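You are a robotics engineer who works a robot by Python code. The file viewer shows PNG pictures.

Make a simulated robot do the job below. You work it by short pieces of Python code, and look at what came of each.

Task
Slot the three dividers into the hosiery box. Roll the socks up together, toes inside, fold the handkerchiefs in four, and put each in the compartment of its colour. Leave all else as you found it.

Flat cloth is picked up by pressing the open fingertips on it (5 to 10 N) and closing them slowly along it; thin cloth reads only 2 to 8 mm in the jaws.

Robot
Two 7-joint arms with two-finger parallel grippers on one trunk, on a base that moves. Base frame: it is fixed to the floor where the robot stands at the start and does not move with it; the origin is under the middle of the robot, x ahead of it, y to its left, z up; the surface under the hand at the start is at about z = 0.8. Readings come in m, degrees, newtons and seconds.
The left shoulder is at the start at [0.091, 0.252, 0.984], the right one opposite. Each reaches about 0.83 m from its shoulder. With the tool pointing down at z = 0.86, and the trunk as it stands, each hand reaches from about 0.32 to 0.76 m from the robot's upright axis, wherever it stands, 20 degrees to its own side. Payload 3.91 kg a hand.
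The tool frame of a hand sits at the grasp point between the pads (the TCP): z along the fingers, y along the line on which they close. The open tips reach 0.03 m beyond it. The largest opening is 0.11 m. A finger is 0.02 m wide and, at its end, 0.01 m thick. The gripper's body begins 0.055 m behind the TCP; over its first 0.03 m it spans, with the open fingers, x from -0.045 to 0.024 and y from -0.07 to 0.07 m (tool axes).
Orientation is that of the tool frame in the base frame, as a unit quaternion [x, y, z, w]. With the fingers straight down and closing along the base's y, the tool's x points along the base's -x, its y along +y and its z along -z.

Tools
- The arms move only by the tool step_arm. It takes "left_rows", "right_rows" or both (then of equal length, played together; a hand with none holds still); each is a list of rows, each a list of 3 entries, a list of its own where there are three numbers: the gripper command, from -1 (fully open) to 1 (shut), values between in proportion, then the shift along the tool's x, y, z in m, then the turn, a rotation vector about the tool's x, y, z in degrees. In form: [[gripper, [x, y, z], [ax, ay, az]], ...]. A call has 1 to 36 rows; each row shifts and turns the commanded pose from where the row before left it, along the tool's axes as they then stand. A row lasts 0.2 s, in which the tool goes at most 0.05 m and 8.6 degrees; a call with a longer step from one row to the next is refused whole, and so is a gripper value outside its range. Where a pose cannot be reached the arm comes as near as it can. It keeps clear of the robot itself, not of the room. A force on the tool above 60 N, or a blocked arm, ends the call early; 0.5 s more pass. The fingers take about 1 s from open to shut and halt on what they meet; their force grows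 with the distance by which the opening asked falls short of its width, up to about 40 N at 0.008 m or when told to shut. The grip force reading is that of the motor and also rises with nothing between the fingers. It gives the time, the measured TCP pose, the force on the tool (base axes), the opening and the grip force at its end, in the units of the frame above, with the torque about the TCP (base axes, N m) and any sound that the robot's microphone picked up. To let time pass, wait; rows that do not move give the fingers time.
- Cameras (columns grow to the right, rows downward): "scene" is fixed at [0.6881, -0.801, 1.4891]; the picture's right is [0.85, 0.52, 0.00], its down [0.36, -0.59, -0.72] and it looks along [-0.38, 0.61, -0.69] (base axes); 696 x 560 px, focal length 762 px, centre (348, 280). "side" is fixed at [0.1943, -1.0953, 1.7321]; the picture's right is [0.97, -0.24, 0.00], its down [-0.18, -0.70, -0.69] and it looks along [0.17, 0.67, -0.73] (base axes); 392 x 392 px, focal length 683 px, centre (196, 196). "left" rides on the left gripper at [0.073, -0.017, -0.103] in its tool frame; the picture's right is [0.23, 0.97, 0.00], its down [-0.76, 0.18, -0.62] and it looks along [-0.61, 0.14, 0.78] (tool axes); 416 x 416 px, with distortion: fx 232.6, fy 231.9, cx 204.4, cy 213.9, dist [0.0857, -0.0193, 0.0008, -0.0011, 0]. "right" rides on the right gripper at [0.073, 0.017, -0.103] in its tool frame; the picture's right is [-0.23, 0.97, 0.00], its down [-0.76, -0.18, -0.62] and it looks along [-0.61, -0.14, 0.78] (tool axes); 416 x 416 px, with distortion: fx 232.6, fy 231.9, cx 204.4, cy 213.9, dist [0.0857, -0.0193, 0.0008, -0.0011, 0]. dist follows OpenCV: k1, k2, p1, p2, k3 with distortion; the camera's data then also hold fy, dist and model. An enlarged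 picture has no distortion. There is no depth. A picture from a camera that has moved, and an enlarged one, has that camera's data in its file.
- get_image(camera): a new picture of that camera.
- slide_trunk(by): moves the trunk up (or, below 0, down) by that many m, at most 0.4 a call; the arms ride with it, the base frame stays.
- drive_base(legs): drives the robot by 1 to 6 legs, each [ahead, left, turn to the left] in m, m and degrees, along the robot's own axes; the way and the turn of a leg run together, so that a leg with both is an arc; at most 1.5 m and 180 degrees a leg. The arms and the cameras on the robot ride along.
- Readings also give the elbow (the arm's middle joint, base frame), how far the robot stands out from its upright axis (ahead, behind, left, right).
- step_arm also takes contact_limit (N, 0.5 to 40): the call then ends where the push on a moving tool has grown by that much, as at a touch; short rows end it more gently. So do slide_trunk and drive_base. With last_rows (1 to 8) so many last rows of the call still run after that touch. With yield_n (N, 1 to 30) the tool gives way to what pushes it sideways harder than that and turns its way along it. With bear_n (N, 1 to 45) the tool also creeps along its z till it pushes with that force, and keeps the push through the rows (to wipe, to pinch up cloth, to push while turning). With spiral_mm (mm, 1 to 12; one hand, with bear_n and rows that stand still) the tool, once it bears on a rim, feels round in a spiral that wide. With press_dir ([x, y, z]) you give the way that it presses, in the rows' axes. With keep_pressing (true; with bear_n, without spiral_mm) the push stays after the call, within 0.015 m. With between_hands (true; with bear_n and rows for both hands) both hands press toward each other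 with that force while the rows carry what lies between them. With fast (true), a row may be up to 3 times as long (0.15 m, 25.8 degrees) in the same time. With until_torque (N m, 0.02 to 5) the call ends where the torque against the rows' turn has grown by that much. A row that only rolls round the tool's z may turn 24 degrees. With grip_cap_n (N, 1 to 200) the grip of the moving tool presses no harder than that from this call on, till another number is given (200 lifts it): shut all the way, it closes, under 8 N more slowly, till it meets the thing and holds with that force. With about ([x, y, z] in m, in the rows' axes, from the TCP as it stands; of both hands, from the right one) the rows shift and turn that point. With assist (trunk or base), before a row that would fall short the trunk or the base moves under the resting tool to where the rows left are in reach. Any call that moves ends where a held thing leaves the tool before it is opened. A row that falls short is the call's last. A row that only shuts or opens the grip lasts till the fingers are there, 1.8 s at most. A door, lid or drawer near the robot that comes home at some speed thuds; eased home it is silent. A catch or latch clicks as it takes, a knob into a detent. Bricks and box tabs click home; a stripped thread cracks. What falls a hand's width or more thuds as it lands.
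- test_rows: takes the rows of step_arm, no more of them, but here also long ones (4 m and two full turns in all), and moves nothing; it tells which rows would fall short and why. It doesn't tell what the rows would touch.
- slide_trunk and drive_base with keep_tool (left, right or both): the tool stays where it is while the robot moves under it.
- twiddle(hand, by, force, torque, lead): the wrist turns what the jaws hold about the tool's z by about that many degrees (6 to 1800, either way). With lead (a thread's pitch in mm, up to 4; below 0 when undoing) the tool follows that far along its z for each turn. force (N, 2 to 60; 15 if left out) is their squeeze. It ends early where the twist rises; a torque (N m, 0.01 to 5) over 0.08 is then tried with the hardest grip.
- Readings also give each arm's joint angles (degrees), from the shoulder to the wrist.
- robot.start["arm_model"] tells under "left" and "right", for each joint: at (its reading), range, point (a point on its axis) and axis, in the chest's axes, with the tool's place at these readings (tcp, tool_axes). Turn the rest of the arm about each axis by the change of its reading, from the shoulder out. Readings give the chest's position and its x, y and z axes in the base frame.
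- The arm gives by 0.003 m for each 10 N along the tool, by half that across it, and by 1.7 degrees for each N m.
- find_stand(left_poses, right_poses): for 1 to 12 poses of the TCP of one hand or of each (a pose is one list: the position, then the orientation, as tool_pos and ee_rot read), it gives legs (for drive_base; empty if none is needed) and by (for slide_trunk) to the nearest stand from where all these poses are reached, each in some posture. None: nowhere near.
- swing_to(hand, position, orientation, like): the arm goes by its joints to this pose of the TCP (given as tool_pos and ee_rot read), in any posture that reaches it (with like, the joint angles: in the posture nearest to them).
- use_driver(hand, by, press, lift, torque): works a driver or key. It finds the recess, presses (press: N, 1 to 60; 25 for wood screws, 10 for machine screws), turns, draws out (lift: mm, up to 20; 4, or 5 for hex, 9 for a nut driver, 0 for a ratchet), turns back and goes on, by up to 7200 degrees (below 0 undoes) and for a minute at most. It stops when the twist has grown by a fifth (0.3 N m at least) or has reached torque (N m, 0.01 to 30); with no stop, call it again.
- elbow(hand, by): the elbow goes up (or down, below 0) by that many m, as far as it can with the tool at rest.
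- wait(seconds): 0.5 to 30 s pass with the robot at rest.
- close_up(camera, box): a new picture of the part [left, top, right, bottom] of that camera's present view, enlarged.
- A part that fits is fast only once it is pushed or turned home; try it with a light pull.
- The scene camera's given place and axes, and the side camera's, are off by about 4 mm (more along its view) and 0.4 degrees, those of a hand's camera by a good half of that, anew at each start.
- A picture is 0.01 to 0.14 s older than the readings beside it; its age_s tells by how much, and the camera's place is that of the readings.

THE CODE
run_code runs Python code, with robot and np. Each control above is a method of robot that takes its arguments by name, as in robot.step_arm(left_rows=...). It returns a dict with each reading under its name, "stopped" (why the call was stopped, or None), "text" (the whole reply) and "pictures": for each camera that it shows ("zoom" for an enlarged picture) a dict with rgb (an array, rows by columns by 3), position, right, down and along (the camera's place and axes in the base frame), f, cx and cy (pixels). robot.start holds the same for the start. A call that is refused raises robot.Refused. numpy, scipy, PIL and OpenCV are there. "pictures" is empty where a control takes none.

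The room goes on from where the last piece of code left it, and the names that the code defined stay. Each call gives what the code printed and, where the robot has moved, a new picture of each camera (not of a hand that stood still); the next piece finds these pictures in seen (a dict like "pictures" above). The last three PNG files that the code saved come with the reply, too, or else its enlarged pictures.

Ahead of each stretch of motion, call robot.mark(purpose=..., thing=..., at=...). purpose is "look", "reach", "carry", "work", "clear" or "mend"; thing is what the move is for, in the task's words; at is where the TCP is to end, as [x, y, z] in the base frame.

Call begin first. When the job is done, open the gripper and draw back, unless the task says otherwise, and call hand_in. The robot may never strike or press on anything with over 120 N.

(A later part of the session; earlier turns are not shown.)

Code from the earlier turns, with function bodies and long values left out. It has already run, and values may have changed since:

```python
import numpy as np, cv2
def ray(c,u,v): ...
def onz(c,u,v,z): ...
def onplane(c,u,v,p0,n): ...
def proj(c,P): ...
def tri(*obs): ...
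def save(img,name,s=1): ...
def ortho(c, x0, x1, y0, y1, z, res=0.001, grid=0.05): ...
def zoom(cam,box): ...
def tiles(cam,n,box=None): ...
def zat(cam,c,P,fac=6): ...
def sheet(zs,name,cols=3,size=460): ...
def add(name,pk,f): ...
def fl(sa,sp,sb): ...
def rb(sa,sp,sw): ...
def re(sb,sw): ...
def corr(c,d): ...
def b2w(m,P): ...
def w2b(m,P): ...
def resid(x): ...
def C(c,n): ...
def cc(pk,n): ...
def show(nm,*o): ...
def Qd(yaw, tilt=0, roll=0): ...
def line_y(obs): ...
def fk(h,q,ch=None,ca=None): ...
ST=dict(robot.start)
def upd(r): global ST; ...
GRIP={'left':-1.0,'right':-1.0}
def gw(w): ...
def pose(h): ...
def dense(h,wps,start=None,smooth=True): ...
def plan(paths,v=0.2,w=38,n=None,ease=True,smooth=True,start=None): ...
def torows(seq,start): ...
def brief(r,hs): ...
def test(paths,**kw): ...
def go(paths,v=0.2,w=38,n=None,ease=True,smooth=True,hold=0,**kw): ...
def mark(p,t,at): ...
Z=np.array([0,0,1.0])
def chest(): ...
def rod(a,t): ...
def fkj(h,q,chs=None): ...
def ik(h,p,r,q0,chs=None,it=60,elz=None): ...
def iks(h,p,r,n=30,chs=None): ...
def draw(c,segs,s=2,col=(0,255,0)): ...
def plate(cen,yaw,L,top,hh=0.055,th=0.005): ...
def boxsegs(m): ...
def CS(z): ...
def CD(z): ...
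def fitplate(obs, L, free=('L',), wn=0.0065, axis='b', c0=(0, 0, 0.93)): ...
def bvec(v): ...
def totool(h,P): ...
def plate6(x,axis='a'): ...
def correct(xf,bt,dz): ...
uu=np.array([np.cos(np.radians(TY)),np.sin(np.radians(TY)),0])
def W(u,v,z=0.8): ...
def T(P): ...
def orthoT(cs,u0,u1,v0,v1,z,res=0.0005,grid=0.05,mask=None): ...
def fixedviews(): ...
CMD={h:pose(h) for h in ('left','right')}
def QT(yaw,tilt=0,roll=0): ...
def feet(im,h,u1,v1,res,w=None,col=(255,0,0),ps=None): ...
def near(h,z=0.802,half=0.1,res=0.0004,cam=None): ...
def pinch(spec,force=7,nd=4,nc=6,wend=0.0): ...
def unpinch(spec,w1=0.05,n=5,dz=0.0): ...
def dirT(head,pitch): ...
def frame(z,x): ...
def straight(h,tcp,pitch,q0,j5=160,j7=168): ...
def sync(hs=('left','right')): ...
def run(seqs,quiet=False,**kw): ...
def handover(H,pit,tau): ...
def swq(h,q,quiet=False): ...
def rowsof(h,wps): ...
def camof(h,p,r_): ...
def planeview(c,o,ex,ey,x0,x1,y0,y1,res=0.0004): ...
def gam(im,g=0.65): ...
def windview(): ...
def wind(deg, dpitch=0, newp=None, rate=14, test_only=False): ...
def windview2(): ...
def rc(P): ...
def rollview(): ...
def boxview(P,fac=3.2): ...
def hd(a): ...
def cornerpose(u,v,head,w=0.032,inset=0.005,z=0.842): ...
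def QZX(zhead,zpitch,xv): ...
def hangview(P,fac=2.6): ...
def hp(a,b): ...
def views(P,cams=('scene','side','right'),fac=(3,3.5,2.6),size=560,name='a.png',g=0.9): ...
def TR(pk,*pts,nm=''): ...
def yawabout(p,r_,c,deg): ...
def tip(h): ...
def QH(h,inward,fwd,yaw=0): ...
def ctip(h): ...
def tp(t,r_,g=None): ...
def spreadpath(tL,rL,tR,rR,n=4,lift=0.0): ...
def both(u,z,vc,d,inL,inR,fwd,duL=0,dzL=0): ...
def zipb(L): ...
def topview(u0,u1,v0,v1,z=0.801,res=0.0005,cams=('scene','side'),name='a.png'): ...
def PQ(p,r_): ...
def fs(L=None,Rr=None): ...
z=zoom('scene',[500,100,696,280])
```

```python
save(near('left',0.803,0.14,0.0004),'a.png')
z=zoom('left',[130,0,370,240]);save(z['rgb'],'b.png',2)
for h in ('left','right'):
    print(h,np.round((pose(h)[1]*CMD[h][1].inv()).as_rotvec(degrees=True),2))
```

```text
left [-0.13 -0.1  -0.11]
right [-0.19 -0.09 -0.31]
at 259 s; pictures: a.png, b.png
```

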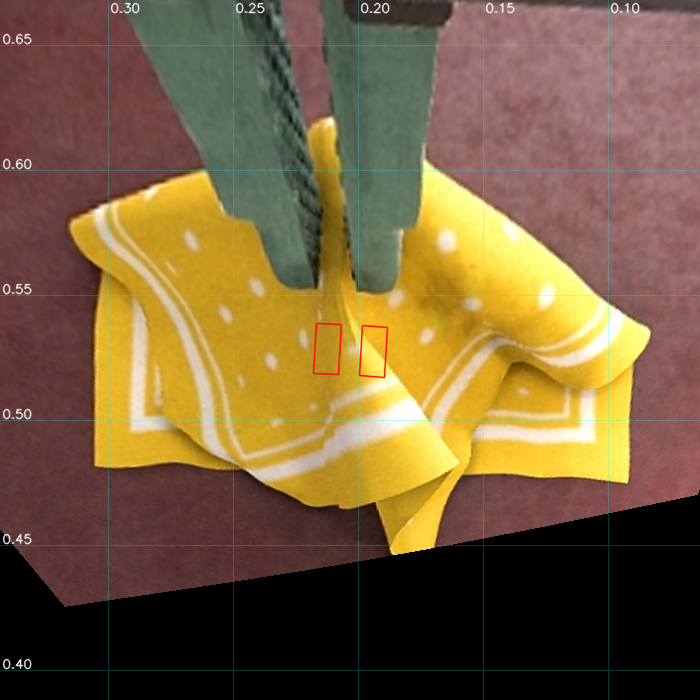

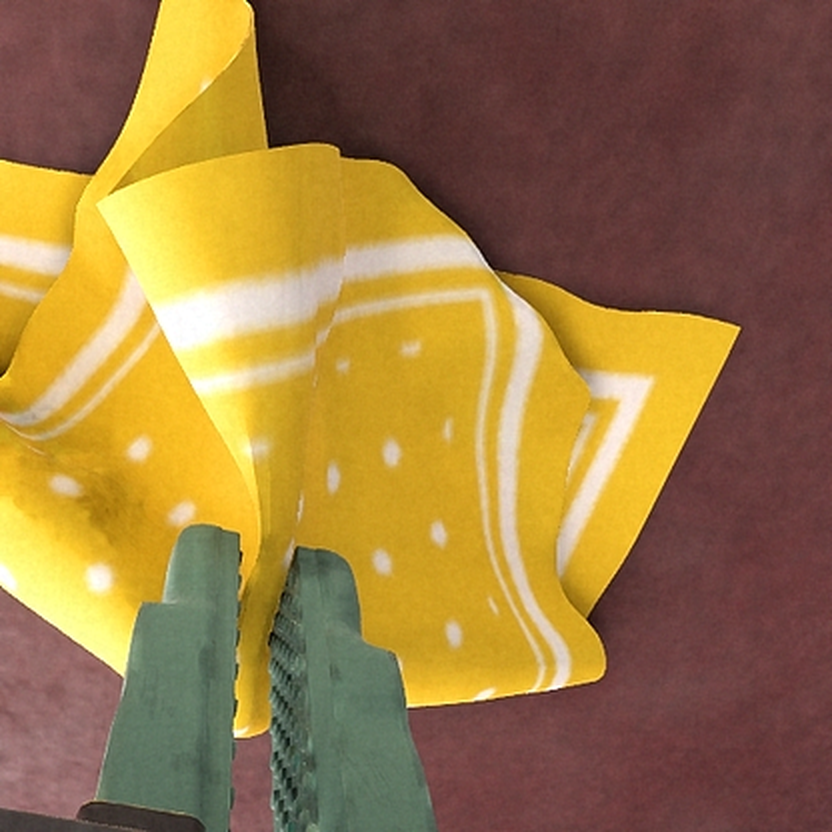

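```python
mark('mend','yellow handkerchief',W(0.615,0.2025,0.855))
P={'left':[(W(0.575,0.2025,0.895),QT(-3),1.0),(W(0.615,0.2025,0.853),QT(-3),1.0)],
   'right':[(W(0.475,-0.16,0.975),QH('right',18,0),gw(0.028)),(W(0.485,-0.06,0.95),QH('right',12,0),gw(0.028))]}
t_=test(P);print(t_)
if 'every row' in t_:
    r=go(P,v=0.14,w=38)
    P={'left':[(W(0.615,0.2025,0.856),QT(-3),gw(0.02)),(W(0.615,0.2025,0.87),QT(-3),gw(0.036)),(W(0.60,0.225,0.915),QT(-20),gw(0.034)),(W(0.53,0.295,0.915),QT(-70),gw(0.028)),(W(0.503,0.298,0.885),QH('left',8,0),gw(0.028))],
       'right':[(W(0.486,-0.05,0.948),QH('right',12,0),gw(0.028)),(W(0.487,-0.04,0.945),QH('right',11,0),gw(0.028)),(W(0.49,0.0,0.935),QH('right',10,0),gw(0.028)),(W(0.495,0.07,0.905),QH('right',8,0),gw(0.028)),(W(0.497,0.098,0.885),QH('right',8,0),gw(0.028))]}
    t_=test(P);print(t_)
    if 'every row' in t_:
        sq=plan(P,v=0.18,w=38)
        pre={h:[(CMD[h][0],CMD[h][1],gw(0.018) if h=='left' else GRIP[h])] for h in sq}
        for h in sq: sq[h]=[(p,r_,min(g,gw(0.02))) for p,r_,g in sq[h]]
        r=run({h:pre[h]*2+sq[h] for h in sq})
        save(np.hstack([near('left',0.802,0.1,0.0003),near('right',0.802,0.1,0.0003)]),'a.png')
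```

```text
every row is in reach
t=261.6 stopped=None
  left pos [0.6376 0.1087 0.8538] F [ 0.1 -0.4  0. ] T [0.06 0.03 0.02] w 0.0083 gf 34.5 q [ 97  35 -78  93  74 -91  52]
  right pos [ 0.4701 -0.1319  0.9504] F [0.6 0.5 0.2] T [-0.07  0.08  0.  ] w 0.0282 gf 0.1 q [ 136   33 -112  121  100  -61   -6]
  left joints allow a turn about the tool's z of: [220.0, -120.0] | right joints allow a turn about the tool's z of: [200.0, -160.0]
every row is in reach
t=265.8 stopped=None
  left pos [0.5409 0.2199 0.886 ] F [0.5 0.  0.4] T [0.01 0.06 0.  ] w 0.0293 gf 0.0 q [ 95  64 -76 121  84 -84 -36]
  right pos [0.5057 0.0229 0.8842] F [0.3 0.4 0.2] T [-0.06  0.04 -0.01] w 0.0282 gf 0.1 q [ 127    2 -112   96   98  -60    1]
  left joints allow a turn about the tool's z of: [130.0, -200.0] | right joints allow a turn about the tool's z of: [180.0, -170.0]
at 266 s; pictures: scene, right, left, side, a.png
```

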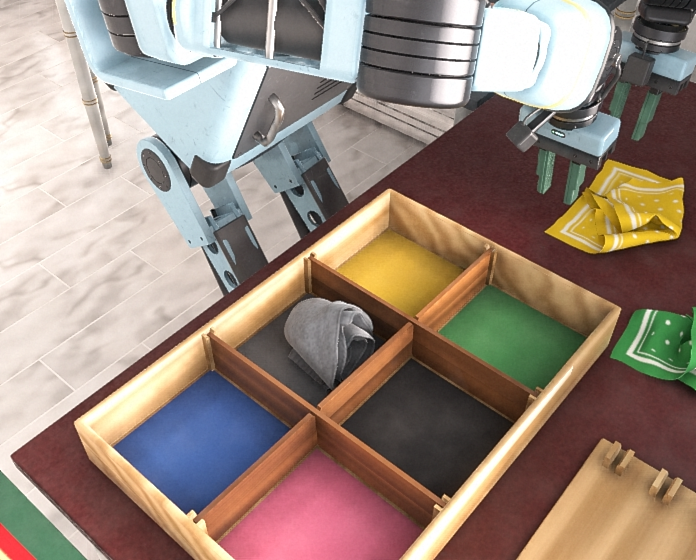

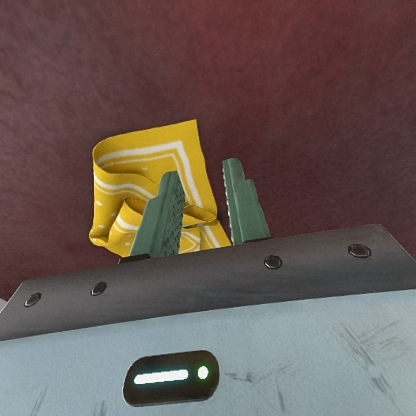

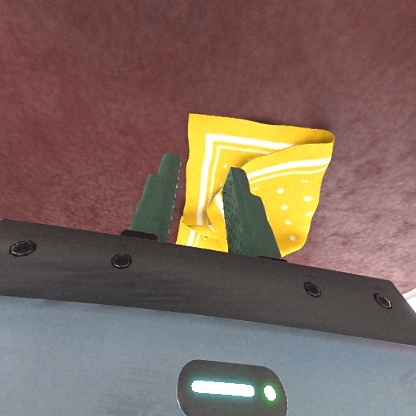

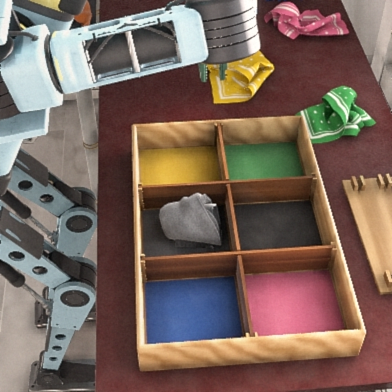

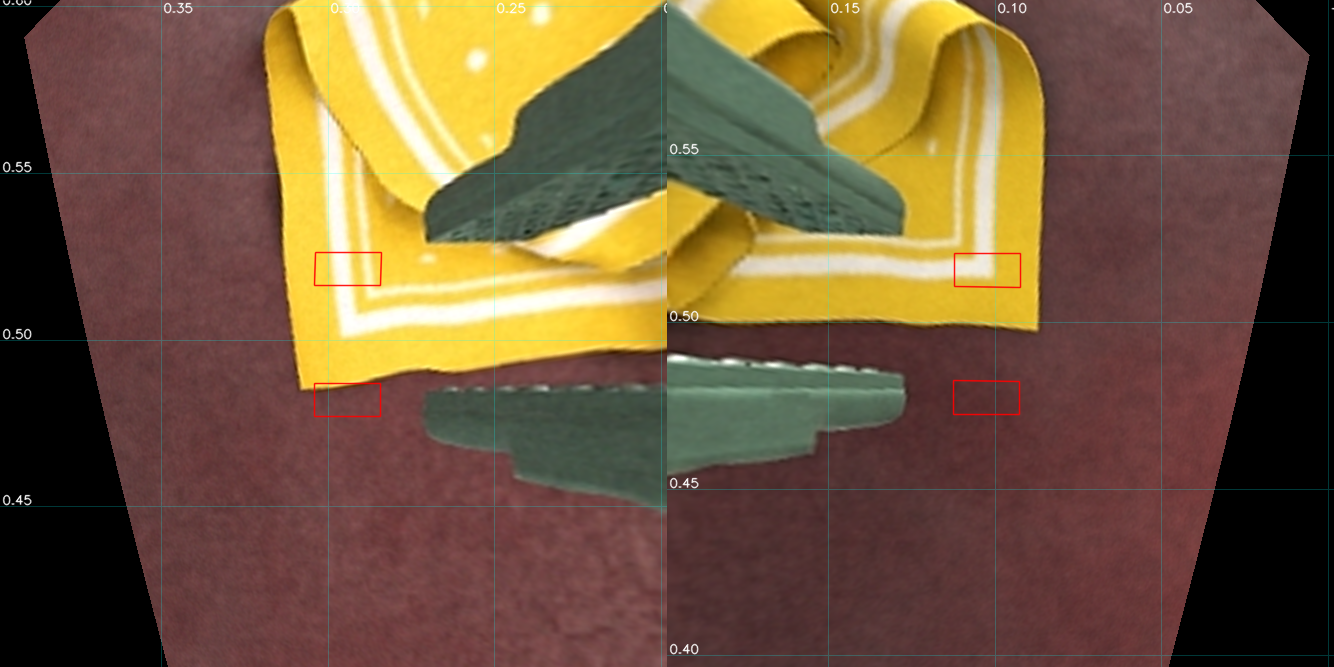

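```python
mark('mend','yellow handkerchief',W(0.517,0.2,0.83))
P={'left':[tp(W(0.5125,0.2965,0.809),QH('left',8,0,5),gw(0.028))],'right':[tp(W(0.5235,0.102,0.809),QH('right',8,0,-1),gw(0.028))]}
r=go(P,v=0.08)
save(np.hstack([near('left',0.802,0.08,0.00025),near('right',0.802,0.08,0.00025)]),'a.png')
r=pinch({'left':((0,0,0),0),'right':((0,0,0),0)},force=7,nd=5,nc=5)
save(np.hstack([near('left',0.802,0.08,0.00025),near('right',0.802,0.08,0.00025)]),'b.png')
```

```text
t=267.5 stopped=None
  left pos [0.5507 0.2215 0.839 ] F [ 0.2 -0.1  0.1] T [0.02 0.03 0.  ] w 0.0293 gf 0.2 q [ 92  63 -80 117  79 -77 -33]
  right pos [0.5314 0.0179 0.8385] F [0.4 0.4 0.1] T [-0.06  0.06 -0.01] w 0.0282 gf 0.0 q [ 121    1 -114   89   96  -58   -2]
  left joints allow a turn about the tool's z of: [140.0, -200.0] | right joints allow a turn about the tool's z of: [180.0, -170.0]
t=270.6 stopped=None
  left pos [0.551  0.2192 0.8291] F [ 0.5 -0.5  6.5] T [0.03 0.06 0.  ] w 0.0018 gf 36.6 q [ 90  62 -80 116  77 -76 -32]
  right pos [0.5315 0.0201 0.8301] F [0.1 0.9 6.9] T [-0.11  0.08  0.  ] w 0.0019 gf 36.8 q [ 120    0 -114   88   95  -58   -3]
  left joints allow a turn about the tool's z of: [140.0, -200.0] | right joints allow a turn about the tool's z of: [180.0, -170.0]
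at 271 s; pictures: scene, right, left, side, a.png, b.png
```

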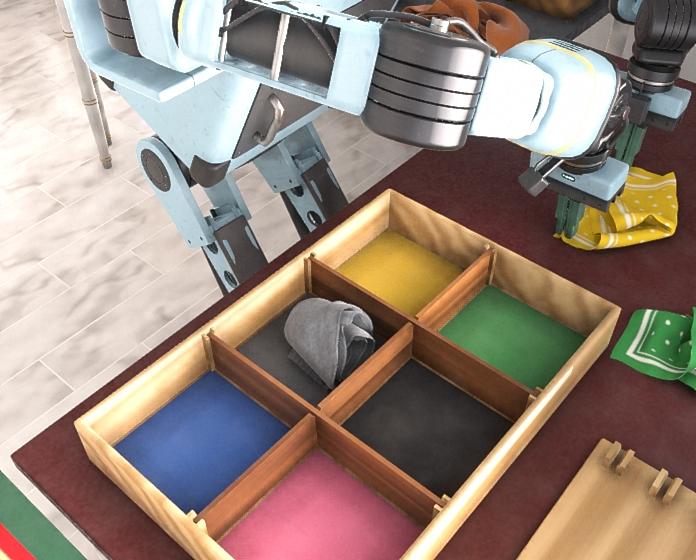

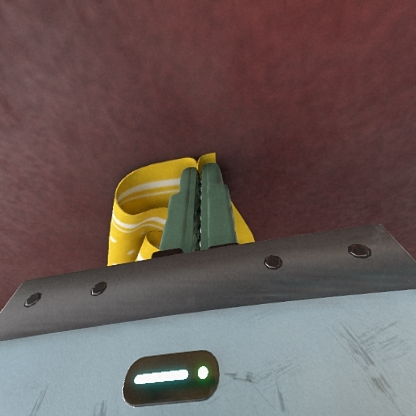

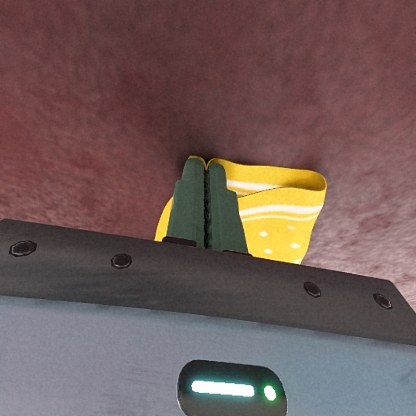

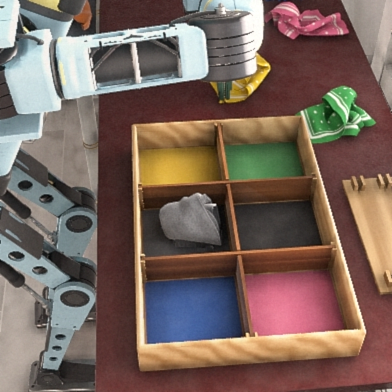

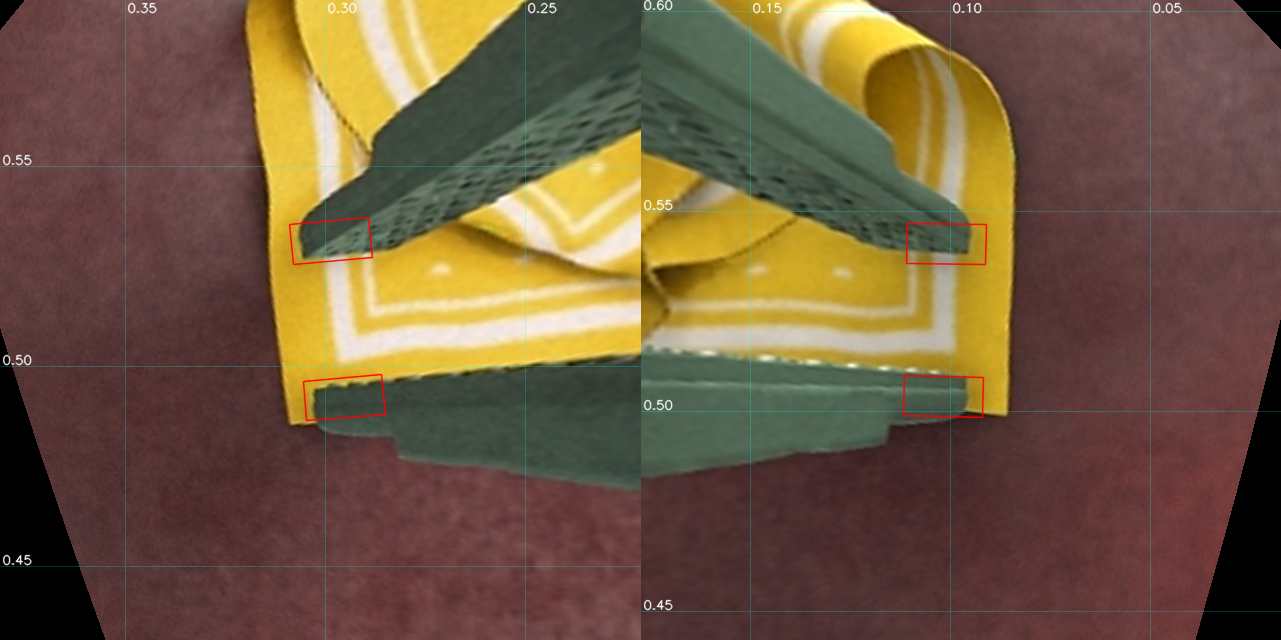

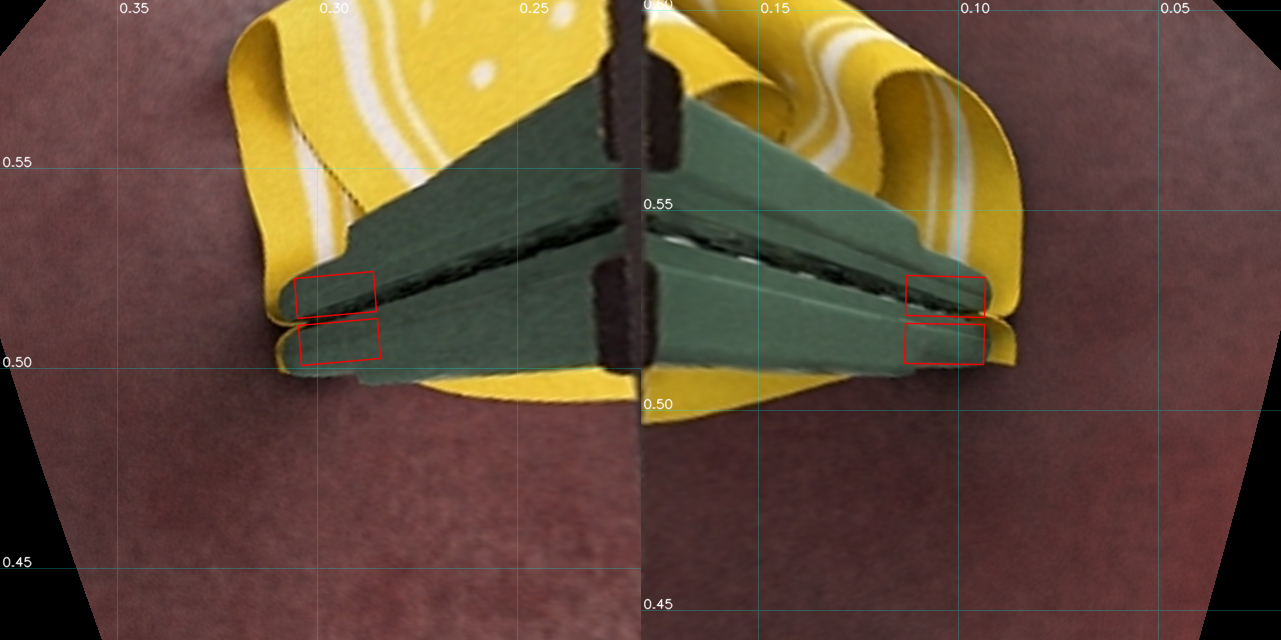

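```python
VC=0.15;DD=0.208
L=[both(0.525,0.87,0.195,0.20,8,8,0,duL=-0.008),both(0.56,0.97,0.17,0.206,10,8,5),both(0.61,1.05,VC,DD,12,8,10)]
lay=[both(0.595,1.005,VC,DD,12,8,8),both(0.545,0.95,VC,DD,10,8,4),both(0.485,0.895,VC,DD,10,8,0),both(0.44,0.86,VC,DD,10,8,0)]
fold=[both(0.48,0.885,VC,DD,10,8,-12),both(0.53,0.855,VC,DD,10,8,-22),both(0.57,0.82,VC,DD,10,8,-28)]
t_=test(zipb(L+lay+fold));print(t_)
```

```text
every row is in reach
at 271 s; pictures: scene, side
```

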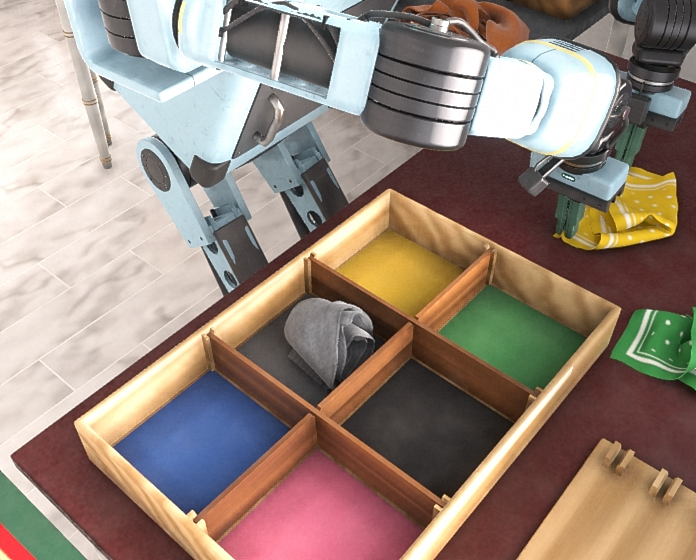

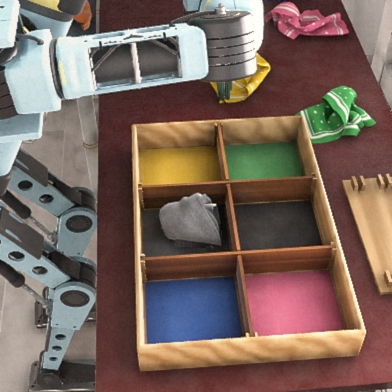

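```python
mark('work','yellow handkerchief',W(0.61,0.15,1.08))
r=go(zipb(L),v=0.14,w=30)
pk=views(W(0.6,0.15,0.95),cams=('scene','side'),fac=(1.8,2.0),size=700,name='a.png')
```

```text
t=273.5 stopped=None
  left pos [0.6364 0.1677 1.0793] F [0.3 0.  0. ] T [-0.01  0.06  0.  ] w 0.0018 gf 36.5 q [115  50 -66 103  94 -97 -38]
  right pos [ 0.6047 -0.0484  1.0797] F [ 0.2  0.7 -0.3] T [-0.08  0.05 -0.03] w 0.0019 gf 36.9 q [ 141   11 -101   85  108  -76  -18]
  left joints allow a turn about the tool's z of: [130.0, -210.0] | right joints allow a turn about the tool's z of: [210.0, -150.0]
at 274 s; pictures: scene, right, left, side, a.png
```

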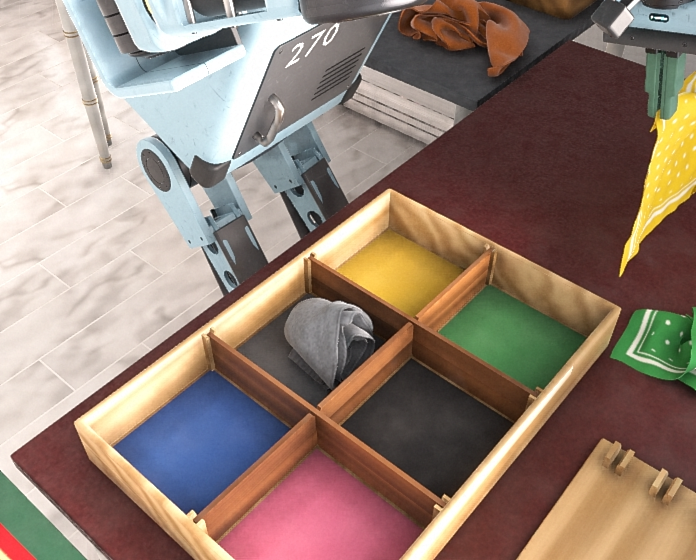

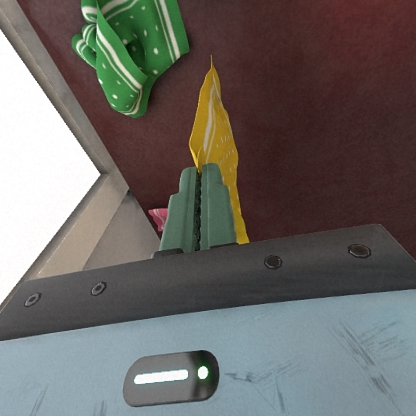

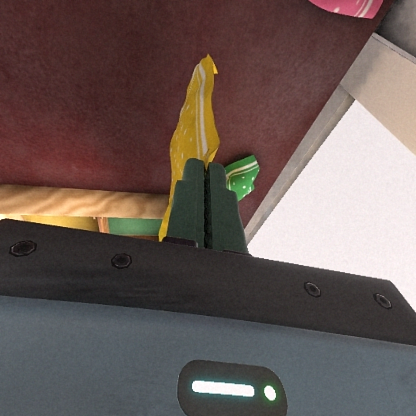

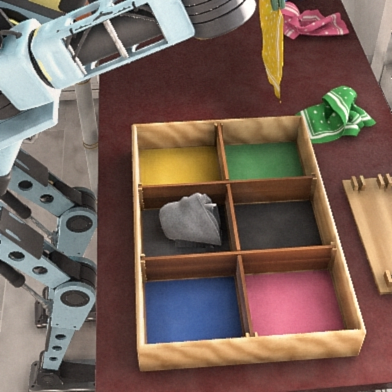

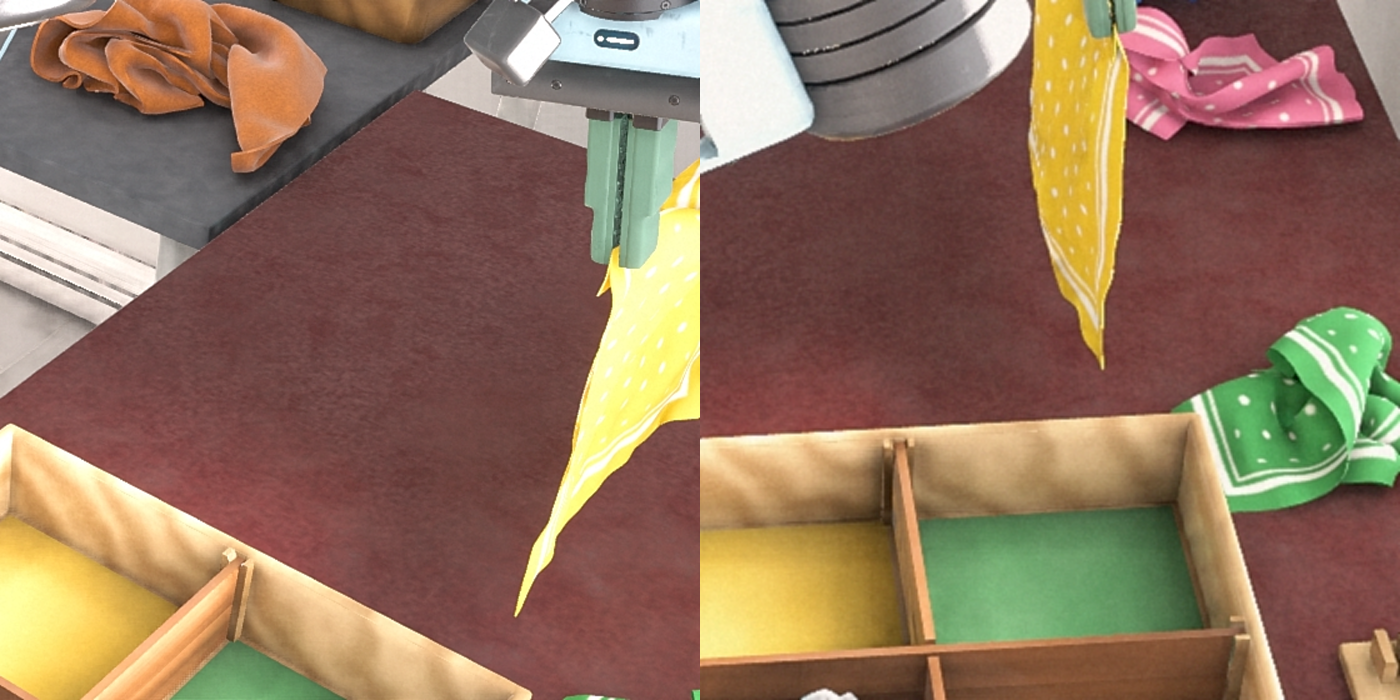

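```python
z=zoom('left',[150,30,270,150]);z2=zoom('right',[150,40,270,160]);save(np.hstack([z['rgb'],z2['rgb']]),'b.png',1.6)
```

```text
at 276 s; pictures: b.png
```

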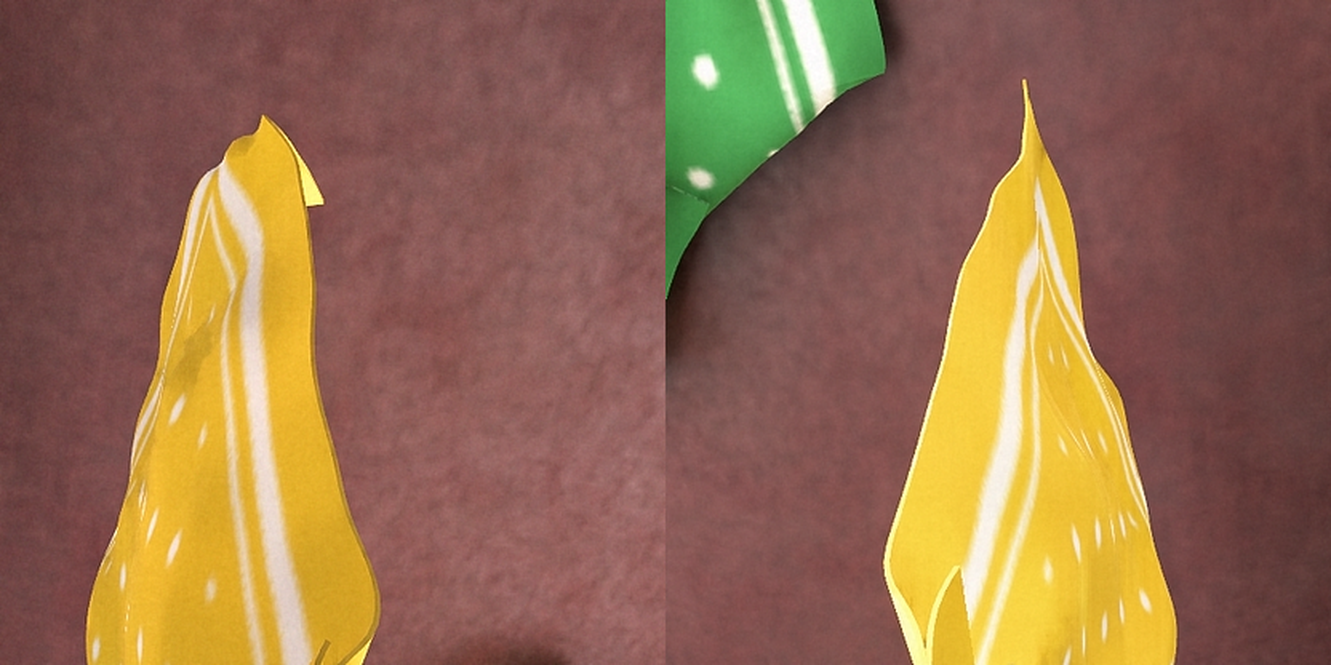

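```python
lay=[both(0.64,1.035,VC,DD,12,8,10),both(0.63,1.0,VC,DD,12,8,8),both(0.58,0.945,VC,DD,10,8,4),both(0.52,0.89,VC,DD,9,8,0),both(0.46,0.845,VC,DD,8,8,0),both(0.42,0.822,VC,DD,8,8,0)]
t_=test(zipb(lay+[both(0.41,0.798,VC,DD,8,8,0),both(0.395,0.798,VC,DD,8,8,0)]));print(t_)
if 'every row' in t_:
    mark('mend','yellow handkerchief',W(0.42,0.15,0.85))
    r=go(zipb(lay),v=0.11,w=30)
    ims=topview(0.36,0.68,-0.02,0.32,0.802,0.0005,('scene','side'),'a.png')
    z=zoom('left',[130,100,270,240]);z2=zoom('right',[130,100,270,240]);save(np.hstack([z['rgb'],z2['rgb']]),'b.png',1.6)
```

```text
every row is in reach
t=280.3 stopped=None
  left pos [0.4533 0.1927 0.8511] F [0.2 0.  0.2] T [-0.01  0.02  0.01] w 0.0018 gf 36.6 q [ 90  66 -81 137  74 -79 -20]
  right pos [ 0.422  -0.0214  0.8522] F [0.4 0.3 0.1] T [-0.04  0.04 -0.01] w 0.0019 gf 36.6 q [ 126    9 -116  118   84  -56   19]
  left joints allow a turn about the tool's z of: [150.0, -190.0] | right joints allow a turn about the tool's z of: [160.0, -190.0]
at 280 s; pictures: scene, right, left, side, a.png, b.png
```

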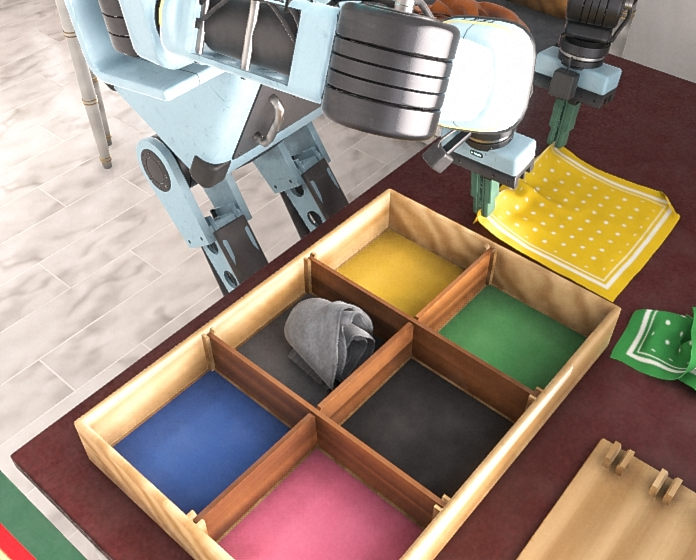

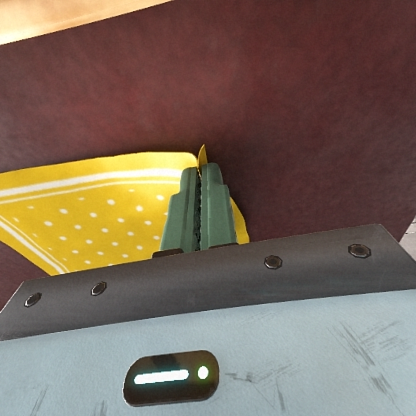

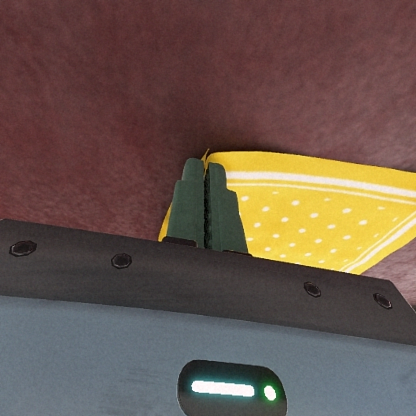

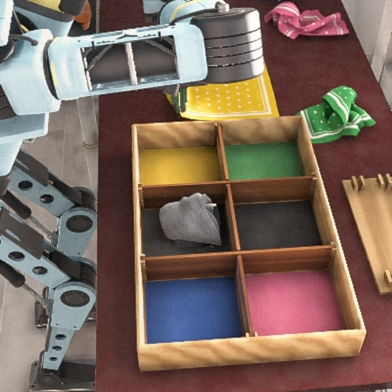

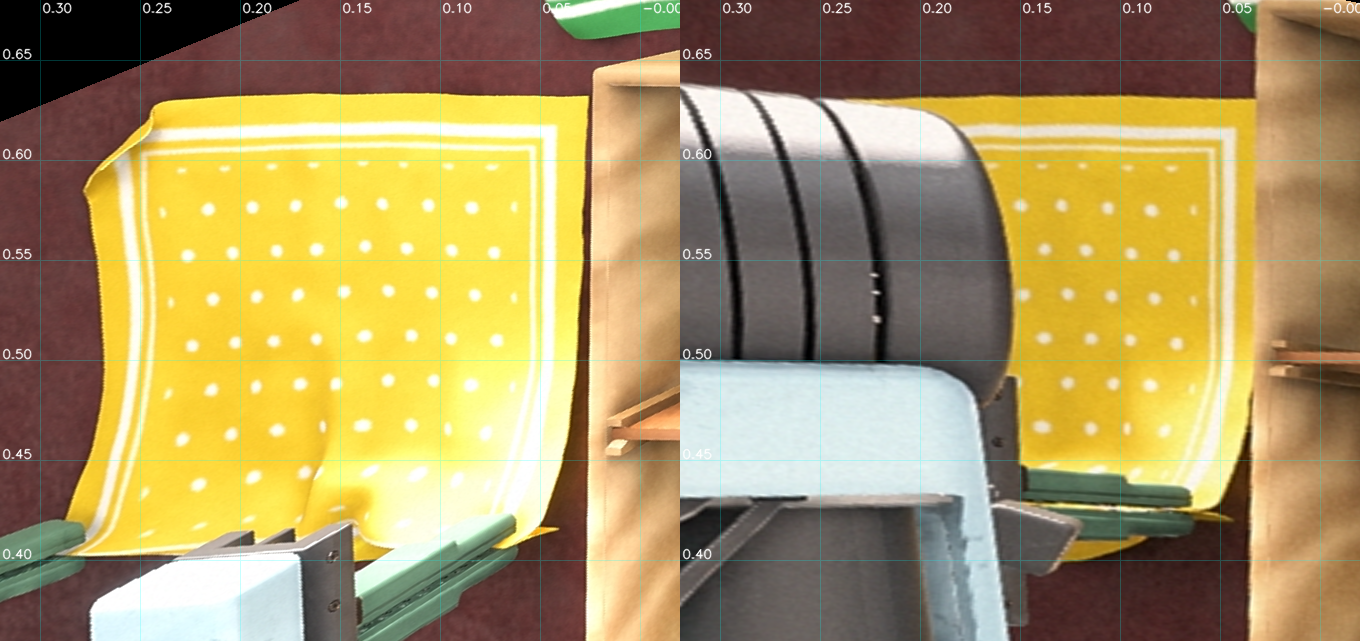

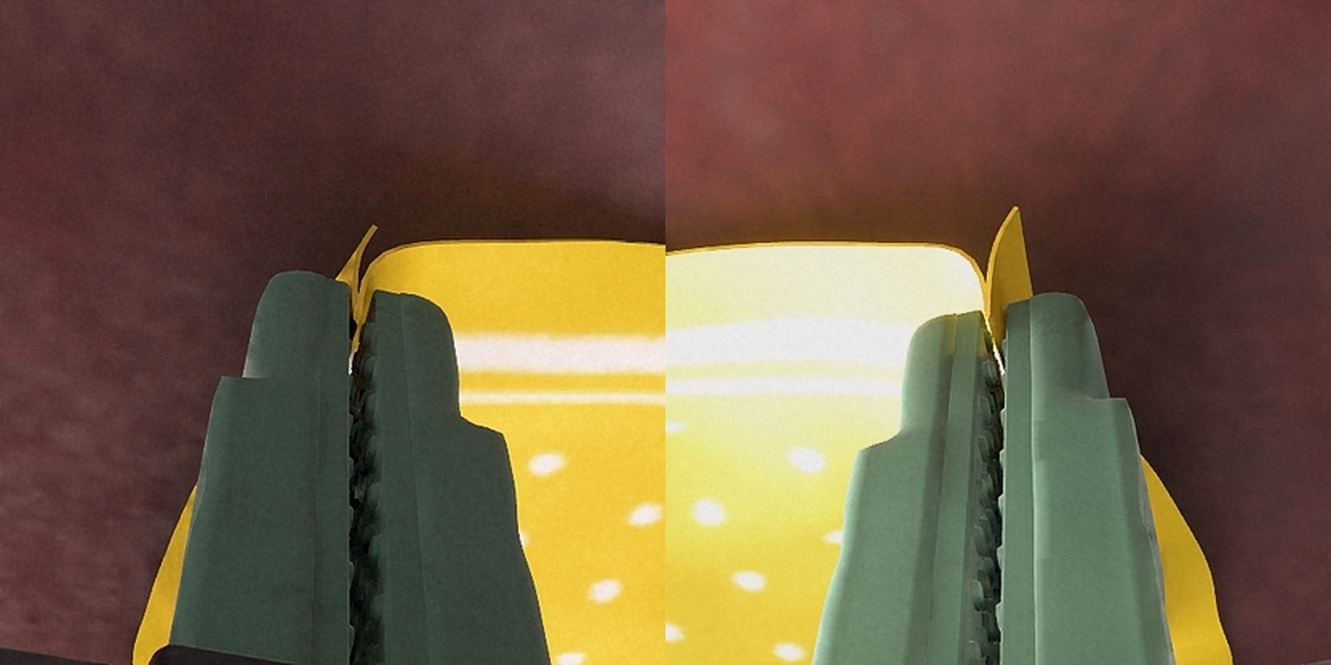

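```python
DD=0.213
r=go(zipb([both(0.411,0.815,VC,DD,8,8,0),both(0.414,0.809,VC,DD,8,8,0),both(0.421,0.8035,VC,DD,8,8,0)]),v=0.03)
z=zoom('left',[130,100,270,240]);z2=zoom('right',[130,100,270,240]);save(np.hstack([z['rgb'],z2['rgb']]),'b.png',1.6)
```

```text
t=282.0 stopped=None
  left pos [0.4544 0.1953 0.8327] F [0.3 0.  0.3] T [0.   0.04 0.01] w 0.0018 gf 35.9 q [ 88  66 -82 135  71 -77 -21]
  right pos [ 0.4229 -0.0241  0.8339] F [0.3 0.5 0.2] T [-0.06  0.05 -0.01] w 0.0019 gf 36.5 q [ 124    9 -118  116   82  -55   19]
  left joints allow a turn about the tool's z of: [150.0, -190.0] | right joints allow a turn about the tool's z of: [160.0, -190.0]
at 282 s; pictures: scene, right, left, side, b.png
```

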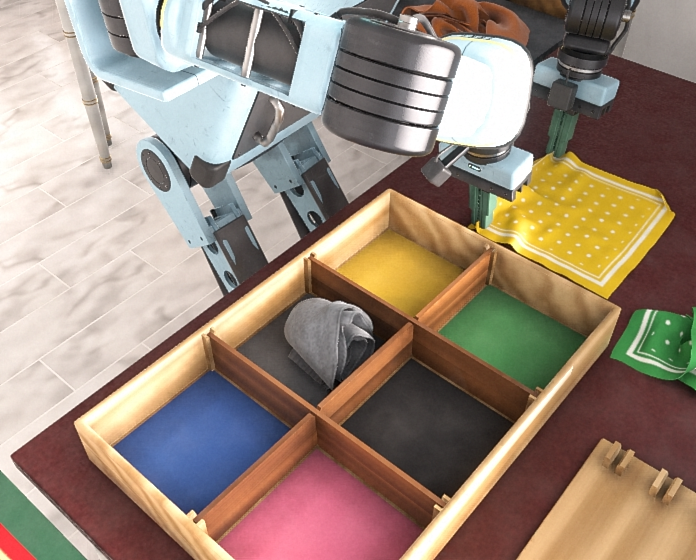

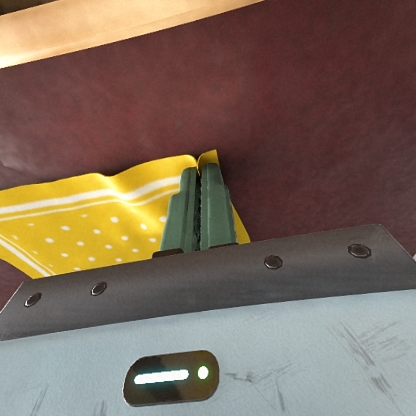

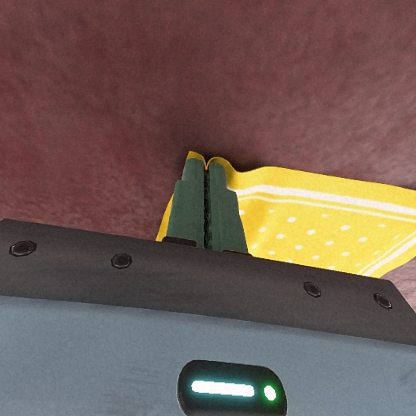

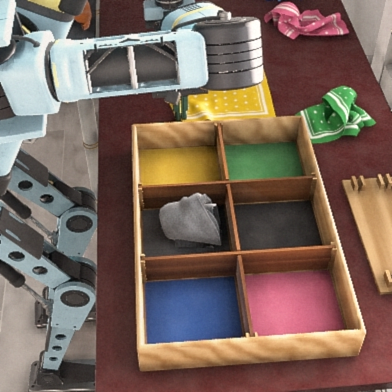

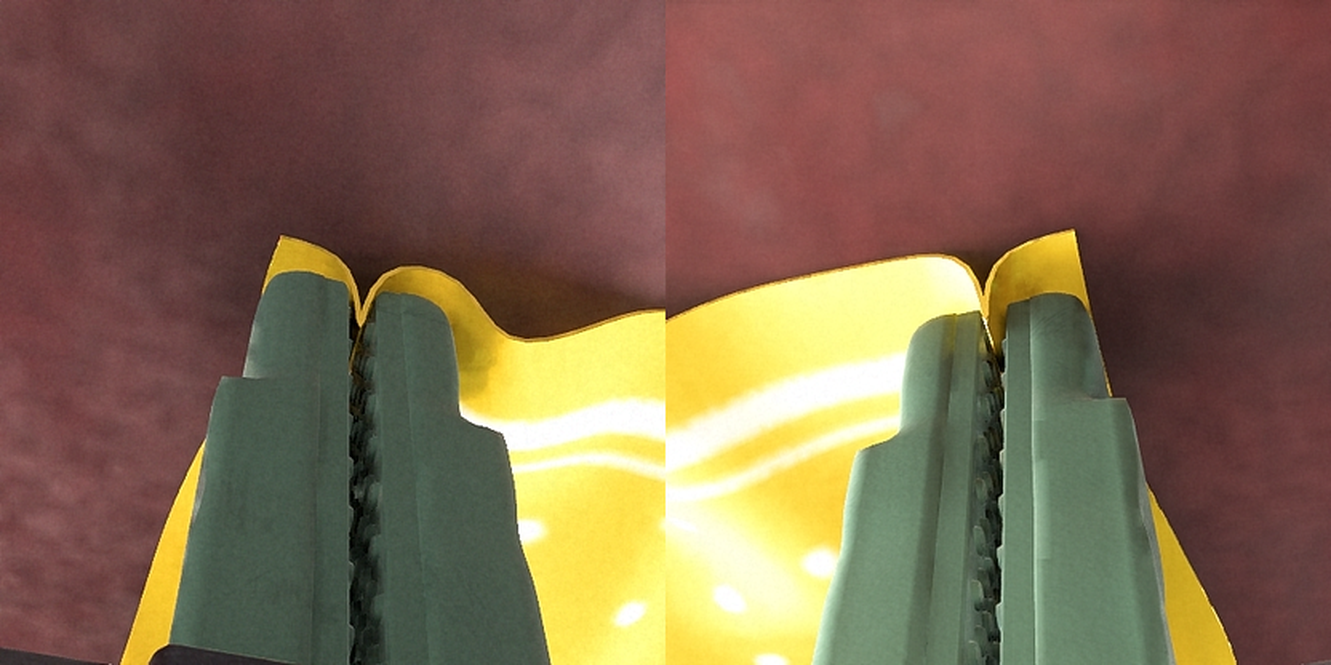

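```python
def iron(spec,force=5,nd=2,nc=7):
    """spec: {hand:(total shift(world), end width)}"""
    sq={}
    for h,(sh,w1) in spec.items():
        p,r_=CMD[h];w0=max((1-GRIP[h])*0.055,0.002)
        s=[(p,r_,GRIP[h])]*nd
        for i in range(1,nc+1): s.append((p+np.array(sh)*i/nc,r_,gw(w0+(w1-w0)*i/nc)))
        s+=[s[-1]];sq[h]=s
    return run(sq,bear_n=force)
r=iron({h:(-uu*0.032,0.04) for h in ('left','right')},force=5,nd=3,nc=7)
save(np.hstack([near('left',0.802,0.08,0.00025),near('right',0.802,0.08,0.00025)]),'b.png')
```

```text
t=284.7 stopped=None
  left pos [0.4225 0.2    0.8321] F [ 0.3 -0.1  0.3] T [0.01 0.04 0.  ] w 0.0402 gf 0.0 q [ 85  69 -83 141  67 -77 -18]
  right pos [ 0.3919 -0.0183  0.8321] F [2.4 0.1 5.4] T [-0.08  0.13  0.01] w 0.0394 gf 0.1 q [ 123    7 -118  121   77  -56   27]
  left joints allow a turn about the tool's z of: [150.0, -190.0] | right joints allow a turn about the tool's z of: [170.0, -200.0]
at 285 s; pictures: scene, right, left, side, b.png
```

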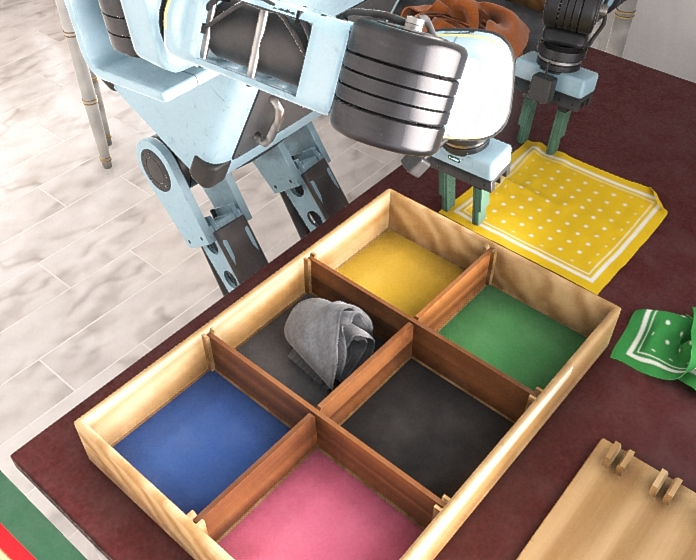

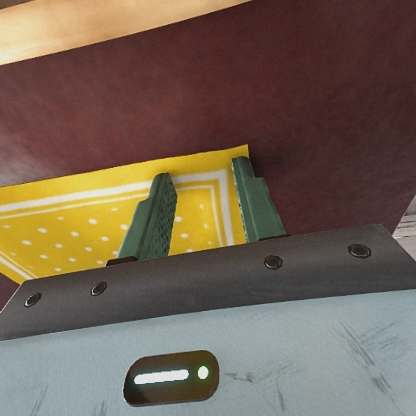

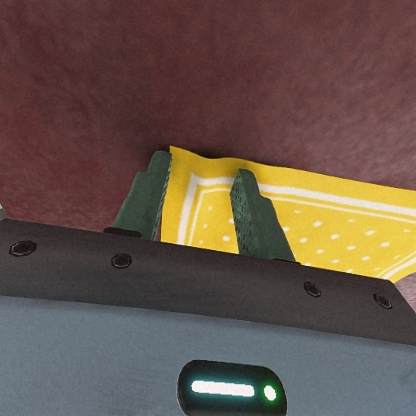

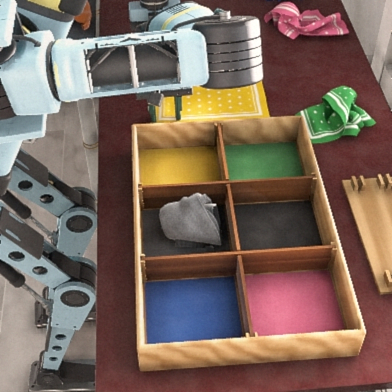

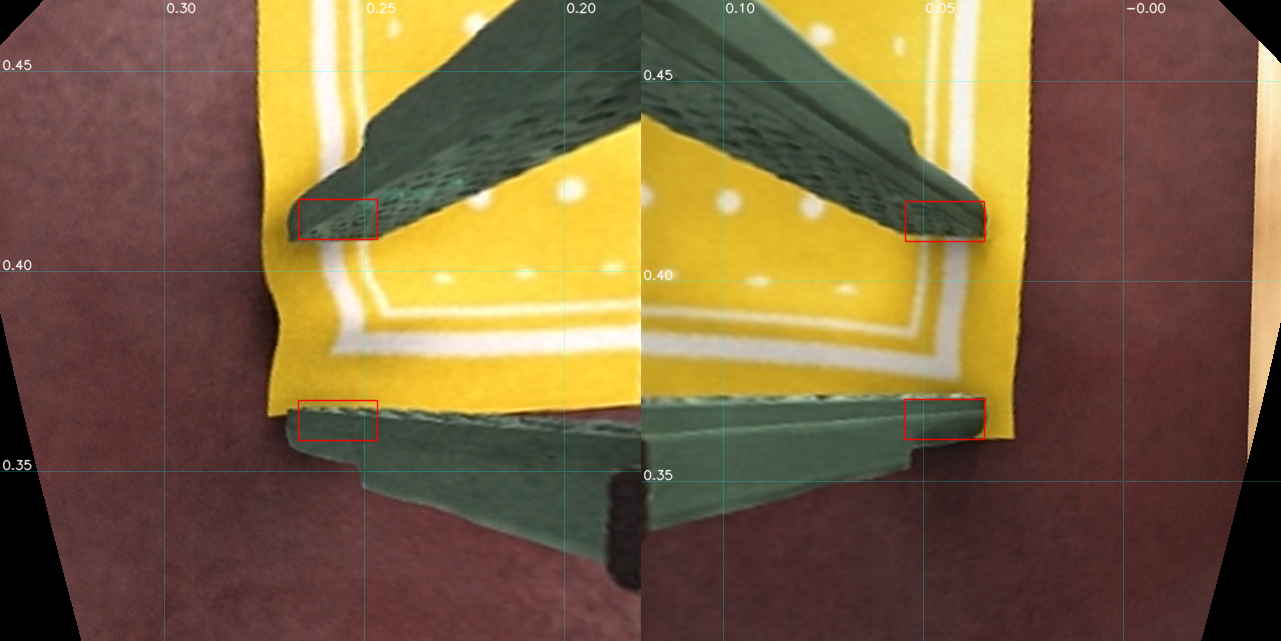

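```python
mark('mend','yellow handkerchief',W(0.565,0.225,0.88))
P={'left':[(CMD['left'][0]+Z*0.025+uu*0.004,None,gw(0.04)),(W(0.48,0.25,0.895),QT(-70),gw(0.025)),(W(0.555,0.222,0.89),QT(-45),gw(0.014))],
   'right':[(CMD['right'][0]+Z*0.025+uu*0.004,None,gw(0.04)),(W(0.44,0.036,0.88),QH('right',8,0),gw(0.04)),(W(0.485,0.036,0.885),QH('right',8,0),gw(0.04))]}
t_=test(P);print(t_)
if 'every row' in t_:
    r=go(P,v=0.15)
    ims=topview(0.34,0.66,-0.02,0.32,0.802,0.0005,('scene','side'),'a.png')
    save(near('left',0.802,0.08,0.00025),'b.png')
    pk=views(W(0.59,0.25,0.81),cams=('scene','side','left'),fac=(6,6,3),name='c.png')
```

```text
every row is in reach
t=287.2 stopped=None
  left pos [0.5827 0.1367 0.8908] F [0.  0.  0.3] T [0.   0.01 0.01] w 0.0141 gf 0.0 q [ 98  44 -76 109  78 -95  18]
  right pos [ 0.4838 -0.0369  0.8859] F [0.4 0.5 0.1] T [-0.07  0.05 -0.01] w 0.0396 gf 0.0 q [ 127   13 -112  109   93  -60    4]
  left joints allow a turn about the tool's z of: [190.0, -160.0] | right joints allow a turn about the tool's z of: [170.0, -170.0]
at 287 s; pictures: scene, right, left, side, a.png, b.png, c.png
```

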